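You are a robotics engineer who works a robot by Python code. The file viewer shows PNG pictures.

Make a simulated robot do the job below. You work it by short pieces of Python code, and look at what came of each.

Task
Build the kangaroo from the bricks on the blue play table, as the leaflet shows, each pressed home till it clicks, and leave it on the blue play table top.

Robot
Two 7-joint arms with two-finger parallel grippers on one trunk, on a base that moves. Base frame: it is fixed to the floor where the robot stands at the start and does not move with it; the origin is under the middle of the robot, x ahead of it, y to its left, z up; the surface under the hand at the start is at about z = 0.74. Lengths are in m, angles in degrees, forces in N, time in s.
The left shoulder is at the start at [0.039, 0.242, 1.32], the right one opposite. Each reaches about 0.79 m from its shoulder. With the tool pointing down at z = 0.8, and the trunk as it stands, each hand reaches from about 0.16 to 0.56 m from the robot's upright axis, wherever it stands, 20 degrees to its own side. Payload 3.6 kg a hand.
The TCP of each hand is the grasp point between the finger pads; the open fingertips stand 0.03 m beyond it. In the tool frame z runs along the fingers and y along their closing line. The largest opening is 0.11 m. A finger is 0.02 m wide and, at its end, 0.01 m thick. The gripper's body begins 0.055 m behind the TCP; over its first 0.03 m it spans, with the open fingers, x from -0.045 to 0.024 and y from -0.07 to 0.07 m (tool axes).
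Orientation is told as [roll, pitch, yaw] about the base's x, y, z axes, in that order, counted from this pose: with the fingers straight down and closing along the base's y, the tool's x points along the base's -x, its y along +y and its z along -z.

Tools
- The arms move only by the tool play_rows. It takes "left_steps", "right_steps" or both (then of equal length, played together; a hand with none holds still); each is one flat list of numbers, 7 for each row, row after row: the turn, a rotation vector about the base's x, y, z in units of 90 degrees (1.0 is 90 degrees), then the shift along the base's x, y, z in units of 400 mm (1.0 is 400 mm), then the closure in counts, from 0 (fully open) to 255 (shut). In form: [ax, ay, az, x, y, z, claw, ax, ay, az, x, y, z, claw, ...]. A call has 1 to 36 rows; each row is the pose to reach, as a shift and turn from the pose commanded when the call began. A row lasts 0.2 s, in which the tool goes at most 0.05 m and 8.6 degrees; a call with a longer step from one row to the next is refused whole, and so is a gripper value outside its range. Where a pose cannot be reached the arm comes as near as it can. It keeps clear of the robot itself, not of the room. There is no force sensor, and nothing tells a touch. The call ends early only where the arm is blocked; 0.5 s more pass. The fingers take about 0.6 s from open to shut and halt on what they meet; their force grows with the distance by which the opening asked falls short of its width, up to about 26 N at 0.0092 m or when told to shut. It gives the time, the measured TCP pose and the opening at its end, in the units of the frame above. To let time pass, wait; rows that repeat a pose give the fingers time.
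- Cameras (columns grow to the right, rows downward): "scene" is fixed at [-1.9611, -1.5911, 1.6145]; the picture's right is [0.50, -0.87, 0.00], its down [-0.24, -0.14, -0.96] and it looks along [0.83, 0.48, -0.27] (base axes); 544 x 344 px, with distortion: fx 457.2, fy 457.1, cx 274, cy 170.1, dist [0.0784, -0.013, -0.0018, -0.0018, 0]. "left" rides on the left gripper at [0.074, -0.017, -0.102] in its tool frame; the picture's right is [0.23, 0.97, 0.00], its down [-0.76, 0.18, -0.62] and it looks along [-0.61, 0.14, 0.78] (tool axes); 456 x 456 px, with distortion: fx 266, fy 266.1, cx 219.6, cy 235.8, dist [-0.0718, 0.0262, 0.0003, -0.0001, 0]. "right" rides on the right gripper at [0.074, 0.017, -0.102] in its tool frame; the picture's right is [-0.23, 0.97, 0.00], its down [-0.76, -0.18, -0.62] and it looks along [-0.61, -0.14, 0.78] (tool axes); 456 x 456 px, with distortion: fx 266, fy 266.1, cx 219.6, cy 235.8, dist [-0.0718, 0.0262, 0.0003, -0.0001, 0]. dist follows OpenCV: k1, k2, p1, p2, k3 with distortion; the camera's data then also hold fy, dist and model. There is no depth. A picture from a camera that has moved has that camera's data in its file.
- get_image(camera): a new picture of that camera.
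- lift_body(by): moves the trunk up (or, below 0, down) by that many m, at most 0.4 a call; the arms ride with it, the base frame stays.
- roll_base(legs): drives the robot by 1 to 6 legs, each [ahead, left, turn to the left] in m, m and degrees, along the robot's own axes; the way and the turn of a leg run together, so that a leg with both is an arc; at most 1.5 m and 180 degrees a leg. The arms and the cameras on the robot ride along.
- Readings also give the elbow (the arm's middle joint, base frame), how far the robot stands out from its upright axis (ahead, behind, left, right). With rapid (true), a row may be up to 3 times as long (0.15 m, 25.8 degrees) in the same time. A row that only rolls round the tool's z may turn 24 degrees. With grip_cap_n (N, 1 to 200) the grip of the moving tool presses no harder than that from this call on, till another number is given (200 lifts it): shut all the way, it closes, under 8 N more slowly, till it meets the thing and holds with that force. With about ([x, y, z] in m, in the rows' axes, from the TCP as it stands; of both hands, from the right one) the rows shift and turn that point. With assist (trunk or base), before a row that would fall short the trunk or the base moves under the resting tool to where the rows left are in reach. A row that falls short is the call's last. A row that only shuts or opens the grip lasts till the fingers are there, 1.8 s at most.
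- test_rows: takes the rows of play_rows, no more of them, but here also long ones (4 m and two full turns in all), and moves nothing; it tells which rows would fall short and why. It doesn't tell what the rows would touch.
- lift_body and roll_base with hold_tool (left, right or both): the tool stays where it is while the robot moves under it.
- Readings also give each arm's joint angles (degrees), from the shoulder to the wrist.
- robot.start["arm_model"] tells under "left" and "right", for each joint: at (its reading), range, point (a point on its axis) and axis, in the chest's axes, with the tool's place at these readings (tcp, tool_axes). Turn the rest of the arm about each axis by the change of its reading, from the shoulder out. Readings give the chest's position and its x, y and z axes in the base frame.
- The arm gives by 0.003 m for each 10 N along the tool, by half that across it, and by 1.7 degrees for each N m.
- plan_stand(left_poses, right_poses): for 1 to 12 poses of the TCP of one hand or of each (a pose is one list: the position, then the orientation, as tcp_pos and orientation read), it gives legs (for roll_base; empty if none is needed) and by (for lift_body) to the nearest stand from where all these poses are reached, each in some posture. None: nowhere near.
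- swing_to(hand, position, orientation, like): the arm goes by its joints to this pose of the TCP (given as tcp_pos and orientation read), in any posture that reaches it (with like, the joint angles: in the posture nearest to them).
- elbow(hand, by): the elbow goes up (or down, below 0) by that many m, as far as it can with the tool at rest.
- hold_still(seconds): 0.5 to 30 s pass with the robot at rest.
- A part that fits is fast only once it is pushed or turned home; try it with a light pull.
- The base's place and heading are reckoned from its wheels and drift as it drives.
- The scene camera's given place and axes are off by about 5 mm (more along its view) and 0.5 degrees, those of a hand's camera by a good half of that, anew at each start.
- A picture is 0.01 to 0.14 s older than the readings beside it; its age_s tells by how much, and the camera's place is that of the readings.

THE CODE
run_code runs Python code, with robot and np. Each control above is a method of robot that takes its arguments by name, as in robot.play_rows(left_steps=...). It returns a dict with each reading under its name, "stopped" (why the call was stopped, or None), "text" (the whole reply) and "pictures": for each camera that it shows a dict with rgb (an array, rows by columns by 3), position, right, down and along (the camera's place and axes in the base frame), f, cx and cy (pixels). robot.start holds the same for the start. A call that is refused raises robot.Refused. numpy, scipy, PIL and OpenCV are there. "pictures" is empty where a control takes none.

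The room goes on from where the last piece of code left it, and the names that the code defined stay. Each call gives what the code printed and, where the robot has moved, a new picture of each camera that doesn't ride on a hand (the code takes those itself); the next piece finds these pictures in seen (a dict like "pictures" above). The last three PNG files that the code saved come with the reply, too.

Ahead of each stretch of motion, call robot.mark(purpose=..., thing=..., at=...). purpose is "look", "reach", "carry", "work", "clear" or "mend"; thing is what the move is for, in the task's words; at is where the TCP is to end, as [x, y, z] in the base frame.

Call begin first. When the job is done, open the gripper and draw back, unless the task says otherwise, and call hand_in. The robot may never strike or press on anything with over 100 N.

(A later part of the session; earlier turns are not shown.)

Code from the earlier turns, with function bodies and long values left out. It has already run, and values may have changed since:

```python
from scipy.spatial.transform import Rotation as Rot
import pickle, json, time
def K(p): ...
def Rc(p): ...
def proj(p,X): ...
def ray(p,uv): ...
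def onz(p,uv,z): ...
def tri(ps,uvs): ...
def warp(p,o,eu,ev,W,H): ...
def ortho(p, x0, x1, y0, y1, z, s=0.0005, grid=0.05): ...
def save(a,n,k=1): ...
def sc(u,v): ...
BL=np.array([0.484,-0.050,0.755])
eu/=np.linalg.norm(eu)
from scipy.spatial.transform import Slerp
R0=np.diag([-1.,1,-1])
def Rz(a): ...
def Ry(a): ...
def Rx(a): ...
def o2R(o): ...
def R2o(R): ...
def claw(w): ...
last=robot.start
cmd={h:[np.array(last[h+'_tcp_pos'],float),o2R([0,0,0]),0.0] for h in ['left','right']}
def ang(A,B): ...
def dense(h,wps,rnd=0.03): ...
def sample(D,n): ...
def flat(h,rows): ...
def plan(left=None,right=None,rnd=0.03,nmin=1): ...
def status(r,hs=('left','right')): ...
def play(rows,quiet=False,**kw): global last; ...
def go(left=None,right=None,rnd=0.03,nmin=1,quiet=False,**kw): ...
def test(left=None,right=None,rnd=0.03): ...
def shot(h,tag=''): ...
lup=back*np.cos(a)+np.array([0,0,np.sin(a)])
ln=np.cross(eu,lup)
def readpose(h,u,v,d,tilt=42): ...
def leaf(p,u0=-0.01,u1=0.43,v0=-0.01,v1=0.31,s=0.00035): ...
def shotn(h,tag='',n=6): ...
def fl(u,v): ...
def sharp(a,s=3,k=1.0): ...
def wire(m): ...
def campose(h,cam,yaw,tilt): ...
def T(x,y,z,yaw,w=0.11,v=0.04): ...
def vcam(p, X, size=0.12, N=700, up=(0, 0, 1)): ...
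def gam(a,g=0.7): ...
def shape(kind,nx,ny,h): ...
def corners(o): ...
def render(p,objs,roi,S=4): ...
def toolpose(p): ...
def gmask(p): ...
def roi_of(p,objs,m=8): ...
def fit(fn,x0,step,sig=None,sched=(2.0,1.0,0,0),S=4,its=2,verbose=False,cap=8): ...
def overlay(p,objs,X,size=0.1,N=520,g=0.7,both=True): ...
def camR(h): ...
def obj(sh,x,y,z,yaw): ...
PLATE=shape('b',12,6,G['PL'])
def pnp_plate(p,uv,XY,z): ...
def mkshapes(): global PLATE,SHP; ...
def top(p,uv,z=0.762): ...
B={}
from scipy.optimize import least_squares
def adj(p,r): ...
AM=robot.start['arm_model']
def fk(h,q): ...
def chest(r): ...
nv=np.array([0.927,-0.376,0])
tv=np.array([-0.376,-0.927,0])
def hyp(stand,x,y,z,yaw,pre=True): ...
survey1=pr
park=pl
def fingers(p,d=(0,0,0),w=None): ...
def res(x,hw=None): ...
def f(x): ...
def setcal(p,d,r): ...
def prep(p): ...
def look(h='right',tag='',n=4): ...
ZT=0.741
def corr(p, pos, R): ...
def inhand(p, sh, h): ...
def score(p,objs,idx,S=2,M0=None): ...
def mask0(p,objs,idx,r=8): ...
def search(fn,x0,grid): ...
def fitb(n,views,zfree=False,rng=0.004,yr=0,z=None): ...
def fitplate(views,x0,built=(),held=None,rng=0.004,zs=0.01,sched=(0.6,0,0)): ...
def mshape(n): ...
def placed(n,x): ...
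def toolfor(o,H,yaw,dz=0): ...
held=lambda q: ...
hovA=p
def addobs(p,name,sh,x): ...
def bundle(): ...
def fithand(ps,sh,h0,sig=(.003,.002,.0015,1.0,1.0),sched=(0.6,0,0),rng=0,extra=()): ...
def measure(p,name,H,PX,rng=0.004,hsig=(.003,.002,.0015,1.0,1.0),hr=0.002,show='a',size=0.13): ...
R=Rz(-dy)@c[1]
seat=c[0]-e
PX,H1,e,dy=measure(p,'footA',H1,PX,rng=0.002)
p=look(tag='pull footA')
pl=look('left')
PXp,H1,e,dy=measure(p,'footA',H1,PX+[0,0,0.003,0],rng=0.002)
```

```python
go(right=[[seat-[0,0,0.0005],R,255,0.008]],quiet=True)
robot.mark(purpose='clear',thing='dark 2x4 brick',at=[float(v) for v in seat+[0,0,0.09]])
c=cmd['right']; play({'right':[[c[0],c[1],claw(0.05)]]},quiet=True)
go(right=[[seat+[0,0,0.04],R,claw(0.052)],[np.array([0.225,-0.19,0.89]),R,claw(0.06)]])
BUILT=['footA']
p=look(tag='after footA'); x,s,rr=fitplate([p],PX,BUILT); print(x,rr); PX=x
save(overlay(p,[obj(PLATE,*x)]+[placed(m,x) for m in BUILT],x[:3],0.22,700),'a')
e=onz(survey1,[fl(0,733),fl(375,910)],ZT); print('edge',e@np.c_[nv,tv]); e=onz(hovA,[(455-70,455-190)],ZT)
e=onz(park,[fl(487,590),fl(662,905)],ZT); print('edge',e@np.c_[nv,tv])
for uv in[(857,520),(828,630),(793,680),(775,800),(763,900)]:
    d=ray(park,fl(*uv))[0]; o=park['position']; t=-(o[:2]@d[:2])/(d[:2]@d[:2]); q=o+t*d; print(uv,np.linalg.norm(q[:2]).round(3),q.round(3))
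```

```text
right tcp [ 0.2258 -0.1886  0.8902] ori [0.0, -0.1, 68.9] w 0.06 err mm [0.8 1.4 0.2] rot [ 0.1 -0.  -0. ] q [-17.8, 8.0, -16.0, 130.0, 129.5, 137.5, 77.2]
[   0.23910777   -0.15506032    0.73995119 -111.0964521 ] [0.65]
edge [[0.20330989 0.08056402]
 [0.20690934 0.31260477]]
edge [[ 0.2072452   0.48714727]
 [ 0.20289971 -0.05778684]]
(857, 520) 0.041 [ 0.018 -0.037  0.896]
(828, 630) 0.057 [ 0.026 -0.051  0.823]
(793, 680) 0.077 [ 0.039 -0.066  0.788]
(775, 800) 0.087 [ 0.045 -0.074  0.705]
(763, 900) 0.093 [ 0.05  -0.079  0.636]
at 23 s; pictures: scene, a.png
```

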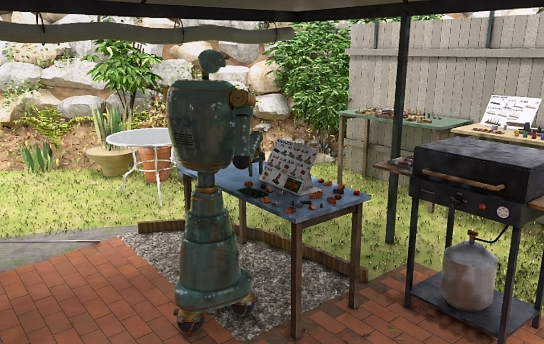

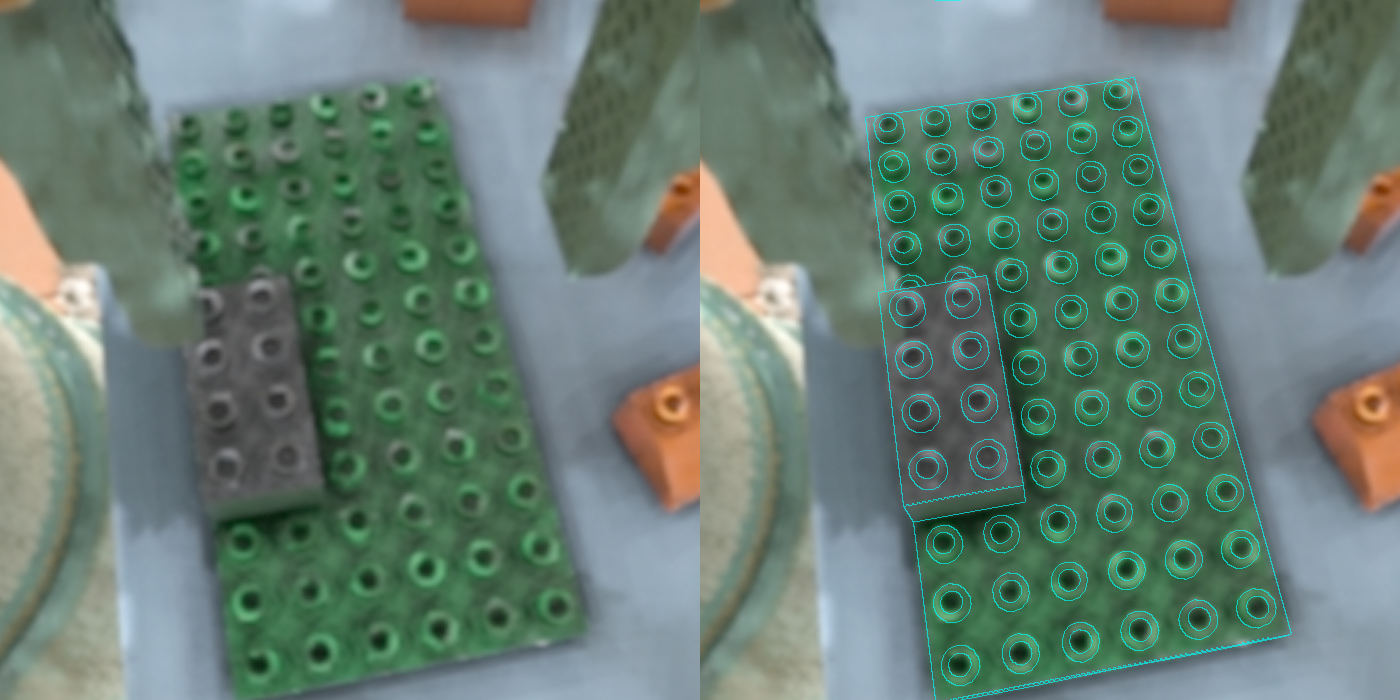

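```python
def hyp(stand,x,y,z,yaw):
    n,t,hd,dz=stand; o=n*nv+t*tv; p=Rz(-hd)@(np.array([x,y,z])-o)-[0,0,dz]
    yw=yaw-hd
    w=[T(0.27,-0.17,0.88,(69+yw)/2),T(p[0],p[1],p[2]+0.05,yw),T(*p,yw)]
    rows=plan(right=w)['right']; idx=np.unique(np.linspace(0,len(rows)-1,min(len(rows),30)).round().astype(int))
    r=robot.test_rows(right_steps=flat('right',[rows[i] for i in idx]))
    d=np.linalg.norm(p+[0,0,0.19]-np.array([0.039,-0.242,1.321]))
    return p.round(3),yw,'d=%.3f'%d,len(idx),r['text'][:170].replace('right hand would fall short','').replace('(1 is at the shoulder)','')
def seatpos(n,dz=0.037): return placed(n,PX)[2]+[0,0,dz]
for st in [(0.08,0.17,28,-0.04),(0.08,0.2,35,-0.02),(0.08,0.14,25,-0.05)]:
    print(st)
    for nm,ps in dict(a=(0.643,-0.419,0.778,60),c=(0.588,-0.585,0.778,60),hid=(0.67,-0.32,0.778,60),o22=(0.35,-0.165,0.778,100),footB=(*seatpos('footB'),69),tail=(*seatpos('tailtip'),69),legA=(*seatpos('legA'),69),hip=(*seatpos('hip'),-21),hip2=(*seatpos('hip'),159),thA=(*seatpos('thighA'),-21),thA2=(*seatpos('thighA'),159),thB=(*seatpos('thighB'),159)).items():
        print(' ',nm,*hyp(st,*ps))
```

```text
(0.08, 0.17, 28, -0.04)
  a [ 0.45  -0.501  0.818] 32 d=0.578 15 every row is in reach
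  c [ 0.324 -0.622  0.818] 32 d=0.569 17 every row is in reach
  hid [ 0.52  -0.427  0.818] 32 d=0.603 15 every row is in reach
  o22 [ 0.311 -0.139  0.818] 72 d=0.427 6 every row is in reach
  footB [ 0.226 -0.113  0.823] 41 d=0.382 8 every row is in reach
  tail [ 0.278 -0.026  0.823] 41 d=0.445 9 every row is in reach
  legA [ 0.196 -0.054  0.843] 41 d=0.378 9 every row is in reach
  hip [ 0.217 -0.079  0.862] -49 d=0.362 21 : row 16, 17, 18, 19, 20, 21 (row 16: the arm would meet the robot's body; short by 0.005 m and 2.0 degrees; another posture of the arm reaches
  hip2 [ 0.217 -0.079  0.862] 131 d=0.362 12 every row is in reach
  thA [ 0.196 -0.054  0.881] -49 d=0.350 21 : row 17, 18, 19, 20, 21 (row 17: the arm would meet the robot's body; short by 0.015 m and 6.0 degrees; another posture of the arm reaches the
  thA2 [ 0.196 -0.054  0.881] 131 d=0.350 12 every row is in reach
  thB [ 0.238 -0.103  0.881] 131 d=0.349 12 every row is in reach
(0.08, 0.2, 35, -0.02)
  a [ 0.411 -0.536  0.798] 25 d=0.579 16 every row is in reach
  c [ 0.271 -0.641  0.798] 25 d=0.569 18 every row is in reach
  hid [ 0.49  -0.471  0.798] 25 d=0.605 16 every row is in reach
  o22 [ 0.317 -0.16   0.798] 65 d=0.441 6 every row is in reach
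  footB [ 0.236 -0.124  0.803] 34 d=0.400 9 every row is in reach
  tail [ 0.298 -0.044  0.803] 34 d=0.462 9 every row is in reach
  legA [ 0.214 -0.062  0.823] 34 d=0.398 9 every row is in reach
  hip [ 0.231 -0.088  0.842] -56 d=0.380 22 : row 16, 17, 18, 19, 20, 21, 22 (row 16: the arm would meet the robot's body; short by 0.003 m and 2.0 degrees; another posture of the arm rea
  hip2 [ 0.231 -0.088  0.842] 124 d=0.380 11 every row is in reach
  thA [ 0.214 -0.062  0.861] -56 d=0.369 22 : row 16, 17, 18, 19, 20, 21, 22 (row 16: the arm would meet the robot's body; short by 0.004 m and 2.0 degrees; another posture of the arm rea
  thA2 [ 0.214 -0.062  0.861] 124 d=0.369 11 every row is in reach
  thB [ 0.249 -0.115  0.861] 124 d=0.365 11 every row is in reach
(0.08, 0.14, 25, -0.05)
  a [ 0.454 -0.498  0.828] 35 d=0.574 15 every row is in reach
  c [ 0.334 -0.625  0.828] 35 d=0.570 17 every row is in reach
  hid [ 0.52  -0.419  0.828] 35 d=0.595 14 every row is in reach
  o22 [ 0.296 -0.143  0.828] 75 d=0.409 6 every row is in reach
  footB [ 0.21  -0.122  0.833] 44 d=0.364 7 every row is in reach
  tail [ 0.257 -0.032  0.833] 44 d=0.424 9 every row is in reach
  legA [ 0.177 -0.065  0.853] 44 d=0.358 9 : row 7 (row 7: the arm would meet the robot's body; short by 0.006 m and 1.0 degrees; another posture of the arm reaches the last pose; with a
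  hip [ 0.199 -0.088  0.872] -46 d=0.342 20 : row 17, 18, 19, 20 (row 17: the arm would meet the robot's body; short by 0.016 m and 8.0 degrees; another posture of the arm reaches the las
  hip2 [ 0.199 -0.088  0.872] 134 d=0.342 13 every row is in reach
  thA [ 0.177 -0.065  0.891] -46 d=0.329 20 : row 16, 17, 18, 19, 20 (row 16: the arm would meet the robot's body; short by 0.009 m and 3.0 degrees; the last pose is in reach with the tru
  thA2 [ 0.177 -0.065  0.891] 134 d=0.329 13 : row 11, 12, 13 (row 11: the arm would meet the robot's body; short by 0.025 m and 6.0 degrees; the last pose is in reach with the trunk moved
  thB [ 0.221 -0.111  0.891] 134 d=0.329 13 every row is in reach
at 23 s; pictures: scene
```

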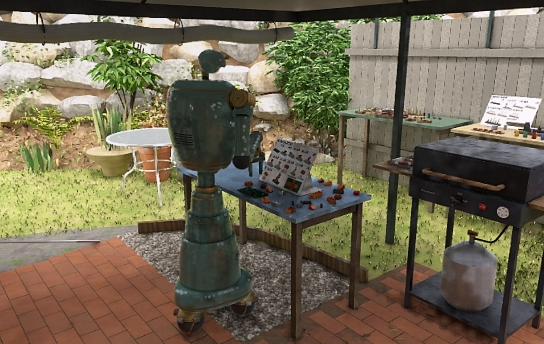

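```python
def base(r=None): return np.array((r or last)['robot x, y, heading'],float)
def roll_to(n,t,hd):
    global last
    b=base(); o=n*nv+t*tv; d=(Rz(-b[2])@np.array([o[0]-b[0],o[1]-b[1],0]))[:2]; th=np.radians(hd-b[2])
    V=np.array([[np.sin(th),-(1-np.cos(th))],[1-np.cos(th),np.sin(th)]])/th if abs(th)>1e-4 else np.eye(2)
    a=np.linalg.solve(V,d); print('leg',a,hd-b[2])
    last=robot.roll_base(legs=[[float(a[0]),float(a[1]),float(hd-b[2])]]); b2=base(); print(last['text'])
    M=Rz(b2[2]-b[2])
    for h in cmd:
        cmd[h][0]=M@(cmd[h][0]-[b[0],b[1],0])+[b2[0],b2[1],0]; cmd[h][1]=M@cmd[h][1]
    status(last); print('n,t',np.r_[b2[:2],0]@np.c_[nv,tv])
robot.mark(purpose='reach',thing='second dark 2x4 brick',at=[0.493,-0.603,0.778])
roll_to(0.078,0.18,33)
p=look(tag='standB'); pl=look('left','standB')
save(np.hstack([pl['rgb'][::-1,::-1],p['rgb'][::-1,::-1]]),'a',1.6)
```

```text
leg [-0.05219122 -0.19117773] 33.1
clock: 25.1
left_tcp_pos: [0.2706, 0.0018, 0.9354]
left_orientation: [16.5, -51.0, -106.5]
left_width: 0.1099
left_joint angles: [89.6, 18.6, -141.0, 91.9, -4.5, 36.2, 26.8]
left_elbow: [0.1142, 0.261, 1.2799]
right_tcp_pos: [0.2941, -0.2352, 0.8892]
right_orientation: [-0.1, -0.1, 101.2]
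right_width: 0.06
right_joint angles: [-17.9, 8.0, -15.9, 130.0, 129.5, 137.4, 77.2]
right_elbow: [0.1111, -0.4541, 1.0183]
trunk travel left (down, up): [-0.434, 0.329]
robot x, y, heading: [0.0023, -0.1974, 32.4]
stands out: [0.462, 0.307, 0.397, 0.337]
chest position: [0.0209, -0.1855, 1.3212]
chest axes: [[0.8428, 0.5354, -0.0544], [-0.5362, 0.8441, 0.0006], [0.0463, 0.0287, 0.9985]]
left tcp [0.2706 0.0018 0.9354] ori [16.5, -51.0, -106.5] w 0.1099 err mm [3.8 1.1 1.1] rot [ 0.1  0.  -0.1] q [89.6, 18.6, -141.0, 91.9, -4.5, 36.2, 26.8]
right tcp [ 0.2941 -0.2352  0.8892] ori [-0.1, -0.1, 101.2] w 0.06 err mm [ 0.9  1.2 -0.8] rot [ 0.1 -0.1 -0.2] q [-17.9, 8.0, -15.9, 130.0, 129.5, 137.4, 77.2]
n,t [0.0763545 0.182125 ]
at 25 s; pictures: scene, a.png
```

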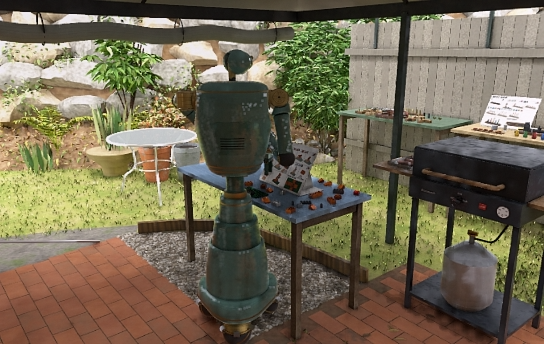

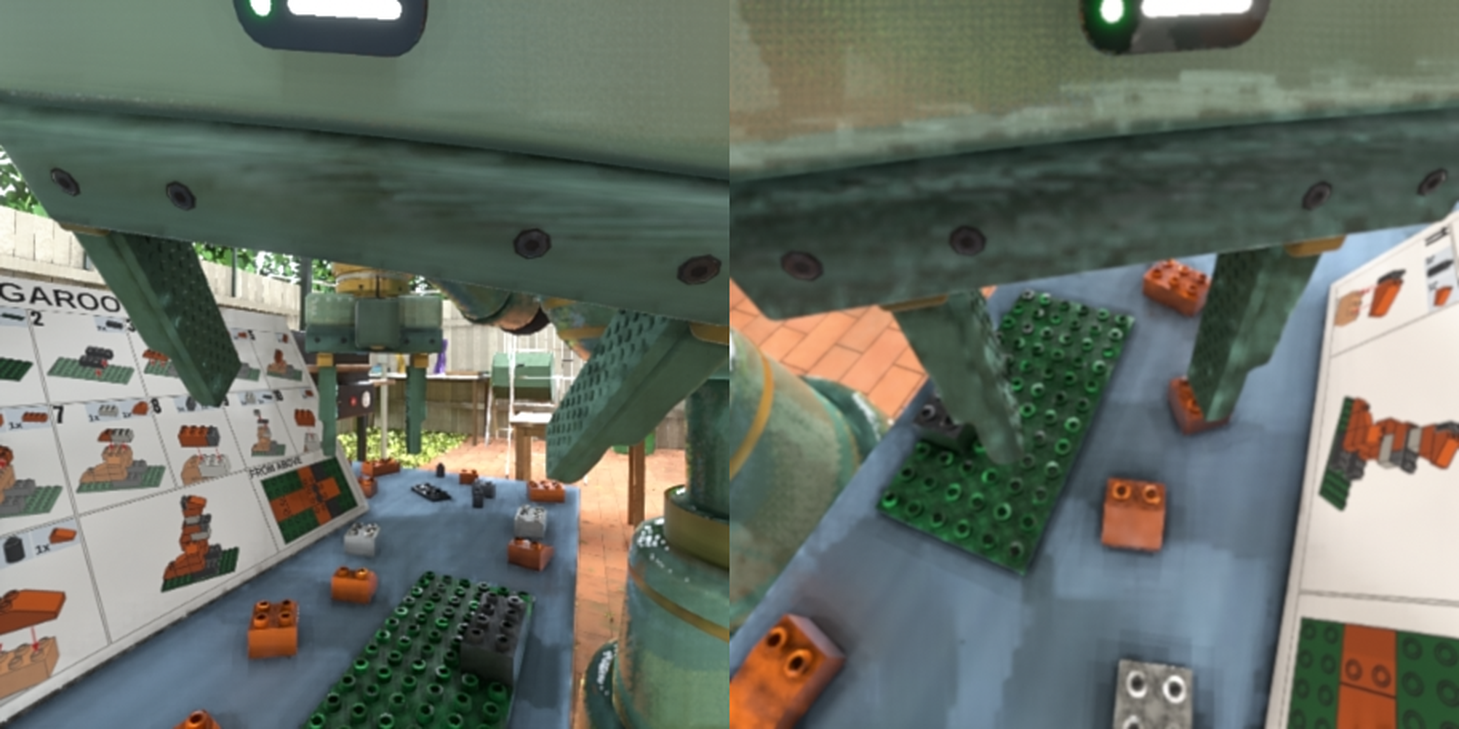

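```python
PXold=PX.copy()
x,s,rr=fitplate([p],PX,BUILT,rng=0.008); print(PX,x,rr); PX=x
def drift(a,b):
    global BL,eu,lup,ln
    M=Rz(b[3]-a[3]); f=lambda q:M@(np.array(q)-[a[0],a[1],0])+[b[0],b[1],0]
    for n in B: B[n][1:4]=list(f(B[n][1:4])); B[n][4]+=b[3]-a[3]
    BL=f(BL); eu=M@eu; lup=M@lup; ln=M@ln
drift(PXold,PX)
def ik(h,q,pos,R,cp,cR):
    q=np.array(q,float); rg=np.array(AM[h]['range'])
    for _ in range(6):
        p_,R_,_p=fk(h,q); e=np.r_[cR.T@(pos-cp)-p_,0.2*Rot.from_matrix(cR.T@R@R_.T).as_rotvec()]
        if np.linalg.norm(e)<3e-4: break
        J=np.zeros((6,7))
        for i in range(7):
            d=q.copy(); d[i]+=0.1; a,b,_p=fk(h,d); J[:,i]=np.r_[a-p_,0.2*Rot.from_matrix(b@R_.T).as_rotvec()]/np.radians(.1)
        q=np.clip(q+np.degrees(J.T@np.linalg.solve(J@J.T+1e-4*np.eye(6),e)),rg[:,0],rg[:,1])
    return q
def leafdist(X):
    d=X-BL; u=np.clip(d@eu,0,0.42); v=np.clip(d@lup,0,0.295)
    return np.linalg.norm(d-u[:,None]*eu-v[:,None]*lup+0.006*ln,axis=1)
HANDPTS=np.array([[x,y,z] for x in(-.045,0,.03) for y in(-.075,0,.075) for z in(-.055,-.12)]+[[x,y,z] for x in(-.01,.01) for y in(-.05,.05) for z in(.03,-.02)]+[[x,y,z] for x in(.06,.1) for y in(-.01,.045) for z in(-.085,-.135)])
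def clear(h,q,cp,cR):
    p_,R_,pts=fk(h,q); pts=pts@cR.T+cp; tp=cR@p_+cp; R_=cR@R_
    t=np.linspace(0,1,15)[:,None]
    fa=leafdist(pts[3]+t*(pts[5]-pts[3])).min()-0.042; ua=leafdist(pts[1]+t*(pts[3]-pts[1])).min()-0.05
    wr=leafdist(pts[5]+t*(tp-R_[:,2]*0.1-pts[5])).min()-0.045; hd=leafdist(HANDPTS@R_.T+tp).min()
    return np.array([min(fa,ua),wr,hd]),pts[3]
def sim(h,w,rnd=0.03,verbose=False):
    rows=plan(**{h:w},rnd=rnd)[h]; q=last[h+'_joint angles']; cp,cR=chest(last); m=np.ones(3)
    for pos,R,_ in rows:
        q=ik(h,q,pos,R,cp,cR); c,el=clear(h,q,cp,cR); m=np.minimum(m,c)
        if verbose: print(pos.round(3),c.round(3),el.round(3))
    print('min clearance arm,wrist,hand',m.round(3),'end',c.round(3),'elbow',el.round(3),'q',q.round(0))
def NT(n,t,z,yaw,w=0.11,v=0.04,tilt=0):
    q=n*nv+t*tv; return [np.array([q[0],q[1],z]),Rz(yaw)@Ry(-tilt)@R0,claw(w),v]
w=[NT(0.42,0.36,0.93,95,0.08),NT(0.56,0.44,0.95,90,0.1,tilt=8),NT(0.69,0.39,0.96,85,0.11,tilt=18)]
sim('right',w,0.05,True); test(right=w,rnd=0.05)
LP2=campose('left',[0.30,0.185,0.945],-95,53); print(LP2[0]); test(left=[LP2])
```

```text
[   0.23910777   -0.15506032    0.73995119 -111.0964521 ] [   0.23795138   -0.15662493    0.74018243 -111.3722492 ] [0.74]
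[ 0.291 -0.248  0.892] [0.205 0.159 0.1  ] [ 0.107 -0.464  1.025]
[ 0.287 -0.275  0.896] [0.201 0.155 0.096] [ 0.093 -0.483  1.034]
[ 0.281 -0.313  0.902] [0.195 0.149 0.089] [ 0.071 -0.507  1.051]
[ 0.276 -0.351  0.908] [0.189 0.142 0.083] [ 0.046 -0.525  1.071]
[ 0.27  -0.39   0.914] [0.181 0.135 0.075] [ 0.021 -0.538  1.093]
[ 0.264 -0.429  0.92 ] [0.173 0.128 0.068] [-0.002 -0.545  1.114]
[ 0.26  -0.467  0.926] [0.174 0.127 0.068] [-0.024 -0.525  1.119]
[ 0.269 -0.505  0.932] [0.169 0.126 0.08 ] [-0.019 -0.497  1.097]
[ 0.29  -0.538  0.937] [0.16  0.118 0.068] [ 0.012 -0.492  1.073]
[ 0.315 -0.569  0.942] [0.158 0.113 0.061] [ 0.045 -0.507  1.062]
[ 0.341 -0.598  0.947] [0.164 0.114 0.07 ] [ 0.078 -0.527  1.059]
[ 0.376 -0.615  0.951] [0.167 0.113 0.085] [ 0.116 -0.545  1.059]
[ 0.415 -0.62   0.954] [0.159 0.109 0.096] [ 0.156 -0.554  1.061]
[ 0.454 -0.62   0.957] [0.148 0.111 0.096] [ 0.194 -0.558  1.065]
[ 0.481 -0.621  0.959] [0.14  0.118 0.1  ] [ 0.222 -0.559  1.07 ]
[ 0.493 -0.621  0.96 ] [0.136 0.122 0.097] [ 0.234 -0.558  1.072]
min clearance arm,wrist,hand [0.136 0.109 0.061] end [0.136 0.122 0.097] elbow [ 0.234 -0.558  1.072] q [ -9.  32.  63.  87. 164. 150.  17.]
16 rows: right hand would fall short: row 5, 6, 7 (row 5: joint 4 at its end (1 is at the shoulder); short by 0.01 m and 0.0 degrees; another posture of the arm reaches the last pose; with assist the robot looks for a place from which the rows are in reach)
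[0.28883592 0.05833585 0.94425331]
4 rows: every row is in reach
at 25 s; pictures: scene
```

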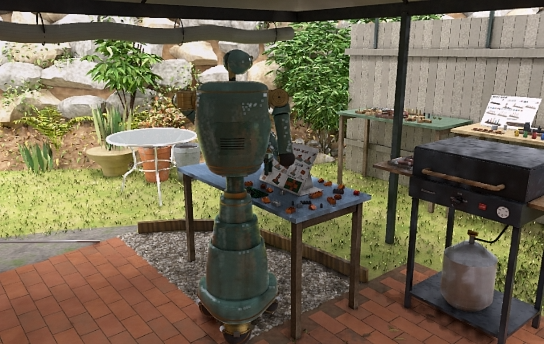

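```python
w=[NT(0.40,0.22,0.865,97,0.07),NT(0.43,0.38,0.87,95,0.08),NT(0.56,0.44,0.92,90,0.1,tilt=8),NT(0.69,0.39,0.95,85,0.11,tilt=18)]
sim('right',w,0.05)
def gos(left=None,right=None,rnd=0.03,minclear=0.025,**kw):
    rows=plan(left,right,rnd); n=len(next(iter(rows.values())))
    idx=np.unique(np.linspace(0,n-1,min(n,36)).round().astype(int))
    r=robot.test_rows(**{h+'_steps':flat(h,[rr[i] for i in idx]) for h,rr in rows.items()})
    if 'every row is in reach' not in r['text']: raise RuntimeError('not moved: '+r['text'])
    return play(rows,**kw)
gos(left=[LP2],right=w,rnd=0.05); print(last['right_elbow'])
p=look(tag='far survey'); far1=p
save(p['rgb'][::-1,::-1],'a',2); save(ortho(p,0.35,0.85,-0.8,-0.1,0.76,0.0006),'b')
```

```text
min clearance arm,wrist,hand [0.13  0.095 0.036] end [0.13  0.12  0.096] elbow [ 0.235 -0.554  1.069] q [ -8.  31.  63.  86. 164. 147.  18.]
Traceback (most recent call last):
  File "code36", line 10, in <module>
    gos(left=[LP2],right=w,rnd=0.05); print(last['right_elbow'])
    ~~~^^^^^^^^^^^^^^^^^^^^^^^^^^^^^
  File "code36", line 8, in gos
    if 'every row is in reach' not in r['text']: raise RuntimeError('not moved: '+r['text'])
                                                 ^^^^^^^^^^^^^^^^^^^^^^^^^^^^^^^^^^^^^^^^^^^
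RuntimeError: not moved: right hand would fall short: row 8, 9, 10, 11, 12, 13, 14 (row 8: the arm would meet the robot's body; short by 0.017 m and 0.0 degrees; another posture of the arm reaches the last pose; with assist the robot looks for a place from which the rows are in reach)
at 25 s; pictures: scene
```

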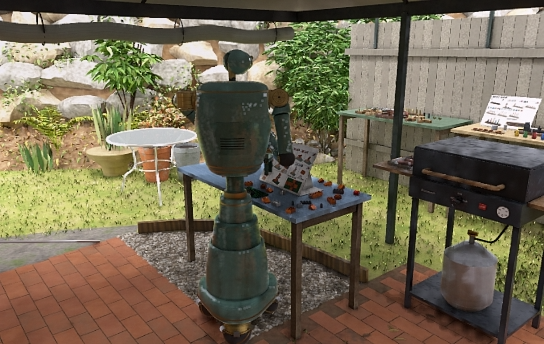

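```python
def swivel(h,q,pos,R,cp,cR,sgn,steps=40):
    q=np.array(q,float); out=[]; prev=None; rg=np.array(AM[h]['range'])
    for _ in range(steps):
        p_,R_,pts=fk(h,q); J=np.zeros((6,7)); Je=np.zeros(7)
        for i in range(7):
            d=q.copy(); d[i]+=0.1; a,b,pp=fk(h,d); J[:,i]=np.r_[a-p_,0.2*Rot.from_matrix(b@R_.T).as_rotvec()]; Je[i]=pp[3,2]-pts[3,2]
        nsp=np.linalg.svd(J)[2][-1]
        if prev is None: nsp*=np.sign(nsp@Je)*sgn
        elif nsp@prev<0: nsp*=-1
        prev=nsp; q=q+nsp*8
        if (q<rg[:,0]).any() or (q>rg[:,1]).any(): break
        q=ik(h,q,pos,R,cp,cR); out.append(q.copy())
    return out
def sim(h,w,rnd=0.03,verbose=False,q=None):
    rows=plan(**{h:w},rnd=rnd)[h]; q=last[h+'_joint angles'] if q is None else q; cp,cR=chest(last); m=np.ones(3)
    for pos,R,_ in rows:
        q=ik(h,q,pos,R,cp,cR); c,el=clear(h,q,cp,cR); m=np.minimum(m,c)
        if verbose: print(pos.round(3),c.round(3),el.round(3),q.round(0))
    print('min clearance arm,wrist,hand',m.round(3),'end',c.round(3),'elbow',el.round(3),'q',q.round(0)); return q
cp,cR=chest(last)
qs=swivel('right',last['right_joint angles'],cmd['right'][0],cmd['right'][1],cp,cR,1)
for q in qs[1::3]:
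    c,el=clear('right',q,cp,cR); print(q.round(0),el.round(3),c.round(3))
    sim('right',w+[NT(0.754,0.3,0.9,70),NT(0.754,0.147,0.86,70),NT(0.754,0.147,0.778,70)],0.05,q=q)
```

```text
[-15.  16. -21. 130. 137. 136.  87.] [ 0.148 -0.48   1.024] [0.207 0.161 0.102]
min clearance arm,wrist,hand [-0.011  0.094  0.028] end [-0.009  0.109  0.116] elbow [ 0.388 -0.382  1.098] q [ 39.  19.  47.  31. 141.  82.  76.]
[-10.  26. -29. 130. 148. 132. 103.] [ 0.199 -0.507  1.036] [0.179 0.161 0.102]
min clearance arm,wrist,hand [-0.011  0.089  0.018] end [-0.009  0.109  0.116] elbow [ 0.388 -0.382  1.098] q [ 39.  19.  47.  31. 141.  82.  76.]
[ -3.  35. -39. 130. 158. 126. 118.] [ 0.248 -0.521  1.053] [0.149 0.161 0.102]
min clearance arm,wrist,hand [-0.011  0.085  0.009] end [-0.009  0.109  0.116] elbow [ 0.388 -0.382  1.098] q [ 39.  19.  47.  31. 141.  82.  76.]
at 25 s; pictures: none, as the robot has not moved
```

```python
def allik(h,pos,R,cp,cR,N=250,seed=0):
    rg=np.array(AM[h]['range']); rs=np.random.RandomState(seed); out=[]
    def f(q):
        p_,R_,_=fk(h,q); return np.r_[cR.T@(pos-cp)-p_,0.2*Rot.from_matrix(cR.T@R@R_.T).as_rotvec()]
    for i in range(N):
        s=least_squares(f,rs.uniform(rg[:,0],rg[:,1]),bounds=(rg[:,0],rg[:,1]),max_nfev=30,x_scale=50)
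        if np.linalg.norm(s.fun)<1e-3: out.append(s.x)
    return out
t0=time.time()
for nm,ps in dict(a=NT(0.754,0.147,0.778,70),foot=[seatpos('footB'),Rz(69)@R0]).items():
    sol=allik('right',ps[0],ps[1],cp,cR,45); print(nm,len(sol),time.time()-t0)
    L=[(np.sign(q[5]),clear('right',q,cp,cR),q) for q in sol]; L.sort(key=lambda a:(a[0],a[1][1][2]))
    for s_,(c,el),q in L: print('  ',q.round(0),el.round(3),c[0].round(3))
```

```text
a 18 6.231609344482422
   [ 38.  20.  40.  31.  14. -82. -54.] [ 0.386 -0.388  1.097] -0.01
   [ 34.  27.  13.  31.  39. -81. -46.] [ 0.385 -0.414  1.098] -0.007
   [ 46.  15.  76.  31. -22. -76. -67.] [ 0.399 -0.36   1.111] -0.004
   [ 52.  15.  97.  31. -44. -70. -73.] [ 0.41  -0.351  1.125] 0.004
   [ 46.  43. -74.  31. 106. -61. -39.] [ 0.416 -0.45   1.145] 0.027
   [ 51.  44. -93.  31. 119. -56. -41.] [ 0.425 -0.447  1.155] 0.033
   [  53.   44. -101.   31.  125.  -54.  -42.] [ 0.428 -0.444  1.159] 0.035
   [  59.   42. -123.   31.  145.  -49.  -47.] [ 0.436 -0.434  1.169] 0.039
   [ 36.  22.  33.  30. 154.  82.  81.] [ 0.385 -0.395  1.096] -0.01
   [ 35.  24.  26.  30. 161.  82.  83.] [ 0.385 -0.402  1.096] -0.009
   [ 36.  24.  25.  30. 162.  82.  83.] [ 0.386 -0.403  1.098] -0.008
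   [ 42.  17.  59.  30. 130.  80.  73.] [ 0.392 -0.372  1.102] -0.007
   [ 42.  17.  61.  30. 129.  80.  73.] [ 0.392 -0.37   1.103] -0.007
   [ 45.  16.  70.  30. 120.  78.  71.] [ 0.396 -0.363  1.108] -0.005
   [ 54.  15. 102.  30.  92.  68.  68.] [ 0.414 -0.35   1.13 ] 0.007
   [ 56.  15. 109.  30.  86.  66.  68.] [ 0.418 -0.35   1.135] 0.01
   [  53.   44. -100.   30.  -83.   54.  109.] [ 0.428 -0.444  1.159] 0.035
   [  61.   41. -131.   30.  -52.   47.  105.] [ 0.438 -0.429  1.172] 0.04
foot 9 13.278112173080444
   [ -15.    4.  -25.  106.   29. -106.   22.] [ 0.109 -0.425  1.016] 0.2
   [  -2.   22.  -47.  105.   44. -103.   45.] [ 0.216 -0.464  1.023] 0.162
   [   2.   25.  -52.  106.   46. -102.   49.] [ 0.234 -0.466  1.027] 0.147
   [ 15.  31. -69. 106.  51. -96.  60.] [ 0.298 -0.461  1.048] 0.102
   [  43.   33. -105.  106.   57.  -81.   78.] [ 0.391 -0.407  1.103] 0.077
   [  61.   25. -128.  106.   57.  -67.   89.] [ 0.427 -0.345  1.148] 0.11
   [-17.   1. -22. 106. 140. 105. 132.] [ 0.096 -0.417  1.017] 0.2
   [  54.   29. -118.  106. -164.   73. -137.] [ 0.414 -0.375  1.128] 0.092
   [  60.   25. -127.  106. -160.   68. -128.] [ 0.425 -0.348  1.146] 0.108
at 25 s; pictures: none, as the robot has not moved
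```

```python
q0=np.array(last['right_joint angles'])
def solve(h,q,pos,R):
    rg=np.array(AM[h]['range'])
    def f(x):
        p_,R_,_=fk(h,x); return np.r_[cR.T@(pos-cp)-p_,0.2*Rot.from_matrix(cR.T@R@R_.T).as_rotvec(),(x-q)*2e-5]
    s=least_squares(f,np.clip(q,rg[:,0]+1,rg[:,1]-1),bounds=(rg[:,0],rg[:,1]),x_scale=50); return s.x,np.linalg.norm(s.fun[:6])
def swsim(q0,q1,verbose=False):
    a=cR@fk('right',q0)[0]+cp; b=cR@fk('right',q1)[0]+cp; m=np.ones(3); dev=0; zm=9
    for t in np.linspace(0,1,15):
        q=q0+t*(q1-q0); x=cR@fk('right',q)[0]+cp; c,el=clear('right',q,cp,cR); m=np.minimum(m,c)
        u=np.clip((x-a)@(b-a)/((b-a)@(b-a)),0,1); dev=max(dev,np.linalg.norm(x-a-u*(b-a))); zm=min(zm,x[2])
        if verbose: print(x.round(3),(x@np.c_[nv,tv]).round(2),c.round(3),el.round(2))
    return m.round(3),round(dev,3),round(zm,3)
for ps in [NT(0.55,0.15,1.12,85),NT(0.62,0.2,1.12,80),NT(0.5,0.05,1.1,90),NT(0.7,0.3,1.1,80),NT(0.69,0.39,1.05,85,tilt=10)]:
    for g in ([20,50,-20,120,80,-120,20],[60,50,-70,120,100,-120,20]):
        q1,e=solve('right',np.array(g,float),ps[0],ps[1]); print(ps[0].round(3),q1.round(0),round(e,4),clear('right',q1,cp,cR)[1].round(2),swsim(q0,q1))
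```

```text
[ 0.453 -0.346  1.12 ] [  20.   85.  -17.  134.  124. -114.   31.] 0.0 [ 0.36 -0.62  1.29] (array([0.116, 0.09 , 0.002]), np.float64(0.252), np.float64(0.89))
[ 0.453 -0.346  1.12 ] [  65.   88.  -64.  134.  123. -108.   28.] 0.0 [ 0.37 -0.62  1.31] (array([0.081, 0.124, 0.04 ]), np.float64(0.32), np.float64(0.89))
[ 0.5   -0.419  1.12 ] [ -14.   70.   28.  124.  132. -139.   30.] 0.0 [ 0.32 -0.63  1.22] (array([0.098, 0.046, 0.001]), np.float64(0.213), np.float64(0.89))
[ 0.5   -0.419  1.12 ] [  68.   98.  -69.  124.  122. -102.   10.] 0.0 [ 0.33 -0.65  1.34] (array([0.087, 0.115, 0.025]), np.float64(0.336), np.float64(0.89))
[ 0.445 -0.234  1.1  ] [  52.   59.  -48.  128.  127. -135.   53.] 0.0 [ 0.43 -0.51  1.22] (array([0.071, 0.125, 0.044]), np.float64(0.277), np.float64(0.89))
[ 0.445 -0.234  1.1  ] [  70.   64.  -69.  128.  121. -118.   44.] 0.0 [ 0.44 -0.52  1.27] (array([0.072, 0.135, 0.06 ]), np.float64(0.298), np.float64(0.89))
[ 0.536 -0.541  1.1  ] [ -22.   60.   46.  107.  128. -149.    7.] 0.0 [ 0.28 -0.64  1.19] (array([0.051, 0.012, 0.005]), np.float64(0.218), np.float64(0.89))
[ 0.536 -0.541  1.1  ] [ 73. 107. -81. 107. 121. -94. -19.] 0.0 [ 0.28 -0.67  1.35] (array([0.089, 0.097, 0.009]), np.float64(0.346), np.float64(0.89))
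[ 0.493 -0.621  1.05 ] [ -26.   45.   62.  100.  124. -149.  -20.] 0.0 [ 0.22 -0.63  1.13] (array([ 0.027, -0.006,  0.002]), np.float64(0.245), np.float64(0.889))
[ 0.493 -0.621  1.05 ] [  90.  119. -104.  100.  123.  -84.  -51.] 0.0 [ 0.21 -0.69  1.32] (array([0.086, 0.074, 0.01 ]), np.float64(0.36), np.float64(0.89))
at 25 s; pictures: none, as the robot has not moved
```

```python
pe=NT(0.66,0.28,1.13,82,tilt=12)
for g in ([40,70,-45,115,120,-115,20],[50,60,-70,115,110,-115,20]):
    qe,e=solve('right',np.array(g,float),pe[0],pe[1]); print(qe.round(0),e,clear('right',qe,cp,cR))
qe,e=solve('right',np.array([40,70,-45,115,120,-115,20.]),pe[0],pe[1])
for qm in ([5,20,-5,115,125,40,60],[10,25,0,110,125,30,55]):
    qm=np.array(qm,float); p_,R_,_=fk('right',qm); print('mid',(cR@p_+cp).round(3),R2o(cR@R_).round(0))
    print(swsim(q0,qm,True)); print(swsim(qm,qe,True))
```

```text
[ 65. 115. -74. 115. 130. -82. -28.] 1.9905896573201887e-05 (array([0.2726237 , 0.18238097, 0.08941807]), array([ 0.24913906, -0.67592788,  1.37681138]))
[ 77. 114. -81. 115. 129. -89. -24.] 1.6580031678695857e-05 (array([0.27262125, 0.18237873, 0.08941568]), array([ 0.24666853, -0.68018871,  1.35262566]))
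mid [ 0.636 -0.207  1.141] [-120.   76.   75.]
[ 0.295 -0.236  0.89 ] [0.36 0.11] [0.207 0.16  0.101] [ 0.11 -0.45  1.02]
[ 0.33  -0.239  0.892] [0.4 0.1] [0.198 0.142 0.074] [ 0.12 -0.45  1.02]
[ 0.366 -0.242  0.897] [0.43 0.09] [0.189 0.124 0.05 ] [ 0.13 -0.45  1.02]
[ 0.401 -0.244  0.905] [0.46 0.08] [0.181 0.108 0.03 ] [ 0.14 -0.45  1.02]
[ 0.434 -0.245  0.917] [0.49 0.06] [0.172 0.094 0.014] [ 0.16 -0.45  1.02]
[ 0.466 -0.245  0.933] [0.52 0.05] [0.163 0.081 0.002] [ 0.17 -0.45  1.02]
[ 0.495 -0.244  0.95 ] [0.55 0.04] [0.155 0.069 0.001] [ 0.18 -0.45  1.02]
[ 0.523 -0.242  0.971] [0.58 0.03] [0.146 0.059 0.005] [ 0.19 -0.45  1.02]
[ 0.547 -0.24   0.993] [0.6  0.02] [0.138 0.051 0.005] [ 0.2  -0.45  1.02]
[ 0.569 -0.236  1.017] [0.62 0.  ] [0.13  0.045 0.001] [ 0.21 -0.45  1.02]
[ 0.588 -0.232  1.041] [ 0.63 -0.01] [0.122 0.043 0.01 ] [ 0.22 -0.45  1.02]
[ 0.604 -0.227  1.067] [ 0.65 -0.02] [0.115 0.046 0.001] [ 0.23 -0.45  1.02]
[ 0.618 -0.221  1.092] [ 0.66 -0.03] [0.109 0.053 0.025] [ 0.24 -0.45  1.02]
[ 0.628 -0.214  1.117] [ 0.66 -0.04] [0.104 0.064 0.039] [ 0.25 -0.45  1.02]
[ 0.636 -0.207  1.141] [ 0.67 -0.05] [0.1   0.076 0.057] [ 0.26 -0.45  1.03]
(array([0.1  , 0.043, 0.001]), np.float64(0.074), np.float64(0.89))
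[ 0.636 -0.207  1.141] [ 0.67 -0.05] [0.1   0.076 0.057] [ 0.26 -0.45  1.03]
[ 0.629 -0.17   1.187] [ 0.65 -0.08] [0.103 0.105 0.106] [ 0.29 -0.46  1.04]
[ 0.612 -0.137  1.218] [ 0.62 -0.1 ] [0.089 0.118 0.125] [ 0.32 -0.48  1.07]
[ 0.592 -0.112  1.236] [ 0.59 -0.12] [0.079 0.128 0.12 ] [ 0.35 -0.5   1.09]
[ 0.572 -0.096  1.24 ] [ 0.57 -0.13] [0.086 0.137 0.118] [ 0.37 -0.51  1.12]
[ 0.555 -0.092  1.233] [ 0.55 -0.12] [0.108 0.147 0.124] [ 0.38 -0.53  1.15]
[ 0.544 -0.099  1.217] [ 0.54 -0.11] [0.139 0.157 0.133] [ 0.39 -0.55  1.18]
[ 0.539 -0.119  1.197] [ 0.54 -0.09] [0.167 0.16  0.123] [ 0.39 -0.57  1.22]
[ 0.539 -0.151  1.177] [ 0.56 -0.06] [0.186 0.155 0.112] [ 0.39 -0.59  1.25]
[ 0.543 -0.194  1.158] [ 0.58 -0.02] [0.201 0.152 0.099] [ 0.38 -0.6   1.28]
[ 0.547 -0.247  1.143] [0.6  0.02] [0.218 0.154 0.093] [ 0.37 -0.62  1.31]
[ 0.548 -0.308  1.134] [0.62 0.08] [0.234 0.159 0.103] [ 0.34 -0.64  1.33]
[ 0.544 -0.374  1.129] [0.64 0.14] [0.25  0.168 0.093] [ 0.32 -0.65  1.35]
[ 0.53  -0.442  1.129] [0.66 0.21] [0.263 0.176 0.088] [ 0.28 -0.67  1.37]
[ 0.507 -0.508  1.13 ] [0.66 0.28] [0.273 0.182 0.089] [ 0.25 -0.68  1.38]
(array([0.079, 0.076, 0.057]), np.float64(0.168), np.float64(1.129))
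mid [ 0.679 -0.237  1.193] [170.  74.   5.]
[ 0.295 -0.236  0.89 ] [0.36 0.11] [0.207 0.16  0.101] [ 0.11 -0.45  1.02]
[ 0.337 -0.242  0.891] [0.4 0.1] [0.195 0.137 0.068] [ 0.13 -0.45  1.02]
[ 0.379 -0.247  0.897] [0.44 0.09] [0.182 0.115 0.039] [ 0.14 -0.45  1.02]
[ 0.42  -0.251  0.908] [0.48 0.07] [0.17  0.095 0.015] [ 0.15 -0.45  1.02]
[ 0.459 -0.254  0.924] [0.52 0.06] [0.158 0.077 0.004] [ 0.17 -0.45  1.02]
[ 0.496 -0.257  0.943] [0.56 0.05] [0.146 0.061 0.008] [ 0.18 -0.45  1.02]
[ 0.53  -0.258  0.965] [0.59 0.04] [0.135 0.047 0.007] [ 0.19 -0.45  1.02]
[ 0.56  -0.258  0.991] [0.62 0.03] [0.123 0.035 0.006] [ 0.21 -0.45  1.02]
[ 0.588 -0.258  1.018] [0.64 0.02] [0.112 0.027 0.002] [ 0.22 -0.45  1.02]
[ 0.612 -0.256  1.047] [0.66 0.01] [0.103 0.029 0.013] [ 0.23 -0.45  1.02]
[ 0.632 -0.253  1.077] [ 0.68 -0.  ] [0.095 0.039 0.027] [ 0.24 -0.45  1.03]
[ 0.648 -0.25   1.107] [ 0.7  -0.01] [0.09  0.055 0.036] [ 0.26 -0.46  1.03]
[ 0.662 -0.246  1.137] [ 0.71 -0.02] [0.087 0.072 0.066] [ 0.27 -0.46  1.03]
[ 0.672 -0.242  1.166] [ 0.71 -0.03] [0.084 0.084 0.09 ] [ 0.28 -0.46  1.04]
[ 0.679 -0.237  1.193] [ 0.72 -0.04] [0.082 0.09  0.104] [ 0.29 -0.46  1.04]
(array([0.082, 0.027, 0.002]), np.float64(0.089), np.float64(0.89))
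[ 0.679 -0.237  1.193] [ 0.72 -0.04] [0.082 0.09  0.104] [ 0.29 -0.46  1.04]
[ 0.666 -0.196  1.234] [ 0.69 -0.07] [0.086 0.111 0.116] [ 0.32 -0.47  1.06]
[ 0.646 -0.161  1.26 ] [ 0.66 -0.09] [0.077 0.13  0.125] [ 0.34 -0.49  1.09]
[ 0.624 -0.134  1.273] [ 0.63 -0.11] [0.081 0.146 0.136] [ 0.37 -0.5   1.11]
[ 0.602 -0.117  1.272] [ 0.6  -0.12] [0.098 0.161 0.15 ] [ 0.38 -0.52  1.14]
[ 0.585 -0.112  1.261] [ 0.58 -0.12] [0.125 0.174 0.157] [ 0.39 -0.54  1.17]
[ 0.573 -0.119  1.242] [ 0.58 -0.11] [0.156 0.186 0.151] [ 0.4  -0.56  1.2 ]
[ 0.566 -0.138  1.22 ] [ 0.58 -0.09] [0.186 0.182 0.142] [ 0.4  -0.57  1.23]
[ 0.563 -0.169  1.197] [ 0.59 -0.06] [0.21  0.177 0.138] [ 0.39 -0.59  1.26]
[ 0.563 -0.211  1.176] [ 0.6  -0.02] [0.225 0.173 0.123] [ 0.38 -0.61  1.29]
[ 0.563 -0.262  1.158] [0.62 0.03] [0.238 0.172 0.119] [ 0.36 -0.62  1.31]
[ 0.559 -0.32   1.146] [0.64 0.09] [0.25  0.174 0.115] [ 0.34 -0.64  1.34]
[ 0.55  -0.382  1.137] [0.65 0.15] [0.26  0.178 0.098] [ 0.31 -0.65  1.35]
[ 0.533 -0.446  1.133] [0.66 0.21] [0.268 0.181 0.091] [ 0.28 -0.67  1.37]
[ 0.507 -0.508  1.13 ] [0.66 0.28] [0.273 0.182 0.089] [ 0.25 -0.68  1.38]
(array([0.077, 0.09 , 0.089]), np.float64(0.17), np.float64(1.13))
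at 25 s; pictures: none, as the robot has not moved
```

```python
qm=np.array([8,16,-12,122,128,50,68.]); p_,R_,_=fk('right',qm); pm=cR@p_+cp; Rm=cR@R_; print(pm.round(3),pm@np.c_[nv,tv],R2o(Rm).round(0))
sl=Slerp([0,1],Rot.from_matrix([cmd['right'][1],Rm]))
w=[[0.42*nv+0.06*tv+[0,0,0.99],sl(0.4).as_matrix(),claw(0.07)],[0.52*nv+0.0*tv+[0,0,1.12],sl(0.78).as_matrix(),claw(0.08)],[pm,Rm,claw(0.09)]]
q=sim('right',w,0.05,True)
c,el=clear('right',q,cp,cR)
gos(left=[LP2],right=w,rnd=0.05); print(last['right_elbow'])
cp,cR=chest(last); q0=np.array(last['right_joint angles'])
for pe in(NT(0.68,0.33,1.13,82,tilt=15),NT(0.70,0.30,1.12,82,tilt=20)):
  for g in ([20,70,-10,110,120,-115,0],[40,70,-45,110,120,-105,0]):
    qe,e=solve('right',np.array(g,float),pe[0],pe[1]); print(qe.round(0),round(e,4),clear('right',qe,cp,cR)[1].round(2),swsim(q0,qe))
```

```text
[ 0.594 -0.153  1.168] [ 0.60807594 -0.08168792] [-99.  55. 101.]
[ 0.297 -0.235  0.895] [0.212 0.163 0.102] [ 0.116 -0.456  1.021] [-18.   9. -17. 131. 128. 138.  77.]
[ 0.305 -0.233  0.906] [0.224 0.169 0.103] [ 0.126 -0.459  1.02 ] [-16.  10. -20. 133. 124. 138.  76.]
[ 0.316 -0.229  0.921] [0.226 0.177 0.105] [ 0.139 -0.462  1.019] [-15.  12. -24. 135. 118. 140.  75.]
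[ 0.328 -0.226  0.937] [0.218 0.184 0.107] [ 0.151 -0.463  1.019] [-13.  14. -28. 136. 112. 140.  73.]
[ 0.339 -0.222  0.952] [0.21 0.19 0.11] [ 0.16  -0.462  1.018] [-11.  15. -31. 137. 107. 140.  71.]
[ 0.351 -0.219  0.968] [0.203 0.195 0.113] [ 0.167 -0.461  1.018] [-10.  16. -33. 138. 102. 139.  69.]
[ 0.363 -0.215  0.985] [0.197 0.198 0.117] [ 0.174 -0.461  1.018] [ -9.  17. -35. 139.  99. 136.  68.]
[ 0.379 -0.212  1.003] [0.187 0.198 0.12 ] [ 0.185 -0.461  1.019] [ -7.  18. -37. 140.  96. 133.  66.]
[ 0.397 -0.209  1.024] [0.174 0.196 0.114] [ 0.201 -0.462  1.02 ] [ -4.  20. -37. 141.  96. 130.  65.]
[ 0.416 -0.206  1.046] [0.159 0.193 0.105] [ 0.219 -0.465  1.024] [ -2.  22. -38. 141.  96. 127.  65.]
[ 0.435 -0.203  1.067] [0.143 0.188 0.097] [ 0.24 -0.47  1.03] [  1.  25. -38. 142.  98. 123.  65.]
[ 0.454 -0.2    1.088] [0.128 0.182 0.089] [ 0.262 -0.478  1.038] [  4.  29. -39. 142. 100. 118.  67.]
[ 0.475 -0.196  1.109] [0.112 0.175 0.085] [ 0.285 -0.486  1.05 ] [  7.  33. -39. 141. 103. 113.  69.]
[ 0.5   -0.188  1.126] [0.098 0.164 0.082] [ 0.309 -0.493  1.065] [ 11.  37. -39. 139. 107. 106.  74.]
[ 0.531 -0.177  1.141] [0.085 0.149 0.089] [ 0.331 -0.497  1.081] [ 16.  40. -40. 134. 112.  97.  79.]
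[ 0.562 -0.165  1.154] [0.079 0.135 0.082] [ 0.35  -0.497  1.095] [ 20.  43. -40. 128. 115.  88.  85.]
[ 0.584 -0.156  1.164] [0.077 0.127 0.076] [ 0.361 -0.496  1.104] [ 23.  44. -41. 124. 116.  80.  89.]
[ 0.594 -0.153  1.168] [0.077 0.124 0.076] [ 0.366 -0.495  1.108] [ 24.  44. -41. 122. 117.  77.  91.]
min clearance arm,wrist,hand [0.077 0.124 0.076] end [0.077 0.124 0.076] elbow [ 0.366 -0.495  1.108] q [ 24.  44. -41. 122. 117.  77.  91.]
left tcp [0.2919 0.061  0.9454] ori [16.6, -51.2, -115.9] w 0.1099 err mm [3.1 2.7 1.1] rot [-0.1  0.1  0.1] q [83.7, 22.8, -128.0, 76.1, -35.8, 62.7, 30.5]
right tcp [ 0.5965 -0.1496  1.1677] ori [-98.5, 55.2, 101.9] w 0.0902 err mm [ 2.5  3.2 -0.3] rot [-0.1  0.1  0.3] q [23.1, 43.2, -39.2, 121.7, 117.6, 75.4, 90.3]
[0.3627, -0.489, 1.0999]
[ -31.   55.   65.  106.  141. -148.   -1.] 0.0 [ 0.24 -0.65  1.18] (array([0.077, 0.117, 0.077]), np.float64(0.06), np.float64(1.123))
[ -30.   54.   64.  106.  142. -150.    1.] 0.0 [ 0.24 -0.65  1.18] (array([0.077, 0.118, 0.077]), np.float64(0.061), np.float64(1.123))
[ -21.   55.   56.  101.  137. -144.   -5.] 0.0 [ 0.27 -0.63  1.17] (array([0.077, 0.118, 0.077]), np.float64(0.063), np.float64(1.118))
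[ 64. 113. -77. 101. 140. -77. -47.] 0.0 [ 0.26 -0.67  1.38] (array([0.077, 0.119, 0.076]), np.float64(0.048), np.float64(1.113))
at 29 s; pictures: scene
```

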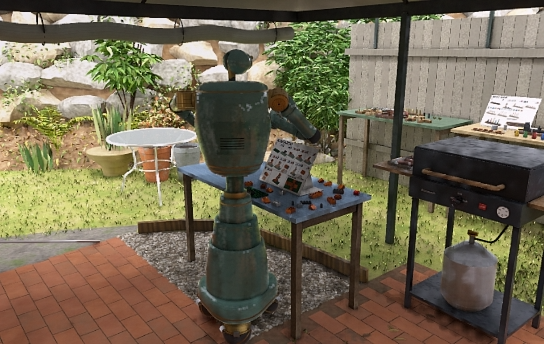

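```python
pe=NT(0.70,0.33,1.11,85,tilt=15)
qa,e=solve('right',np.array([-21.,55,56,101,137,-144,-5]),pe[0],pe[1])
qs=swivel('right',qa,pe[0],pe[1],cp,cR,1,30)
sv=[c_.copy() if hasattr(c_,'copy') else c_ for c_ in cmd['right']]
cmd['right']=[pe[0],pe[1],0]
for q in qs[::4]:
    print(q.round(0),clear('right',q,cp,cR)[1].round(2),swsim(q0,q))
    sim('right',[NT(0.69,0.39,0.95,85,tilt=15),NT(0.684,0.374,0.778,106)],q=q)
    sim('right',[NT(0.754,0.2,1.0,70),NT(0.754,0.147,0.778,70)],q=q)
cmd['right']=sv
```

```text
[ -28.   56.   60.  100.  135. -143.  -12.] [ 0.25 -0.64  1.18] (array([0.077, 0.11 , 0.074]), np.float64(0.055), np.float64(1.103))
min clearance arm,wrist,hand [0.041 0.079 0.075] end [0.041 0.079 0.108] elbow [ 0.233 -0.5    1.041] q [ -3.  23.  48.  67.  49. -97. -96.]
min clearance arm,wrist,hand [0.001 0.104 0.072] end [0.001 0.109 0.116] elbow [ 0.391 -0.428  1.109] q [ 34.  32.  -9.  29.  58. -77. -42.]
[ -47.   61.   66.  100.  130. -122.  -24.] [ 0.24 -0.67  1.23] (array([0.077, 0.09 , 0.062]), np.float64(0.045), np.float64(1.094))
min clearance arm,wrist,hand [0.058 0.08  0.075] end [0.058 0.08  0.108] elbow [ 0.228 -0.562  1.076] q [-14.  35.  28.  67.  66. -86. -86.]
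min clearance arm,wrist,hand [0.115 0.076 0.053] end [0.125 0.141 0.083] elbow [ 0.271 -0.604  1.131] q [ 166.  131. -147.   99. -142.   70. -172.]
at 29 s; pictures: none, as the robot has not moved
```

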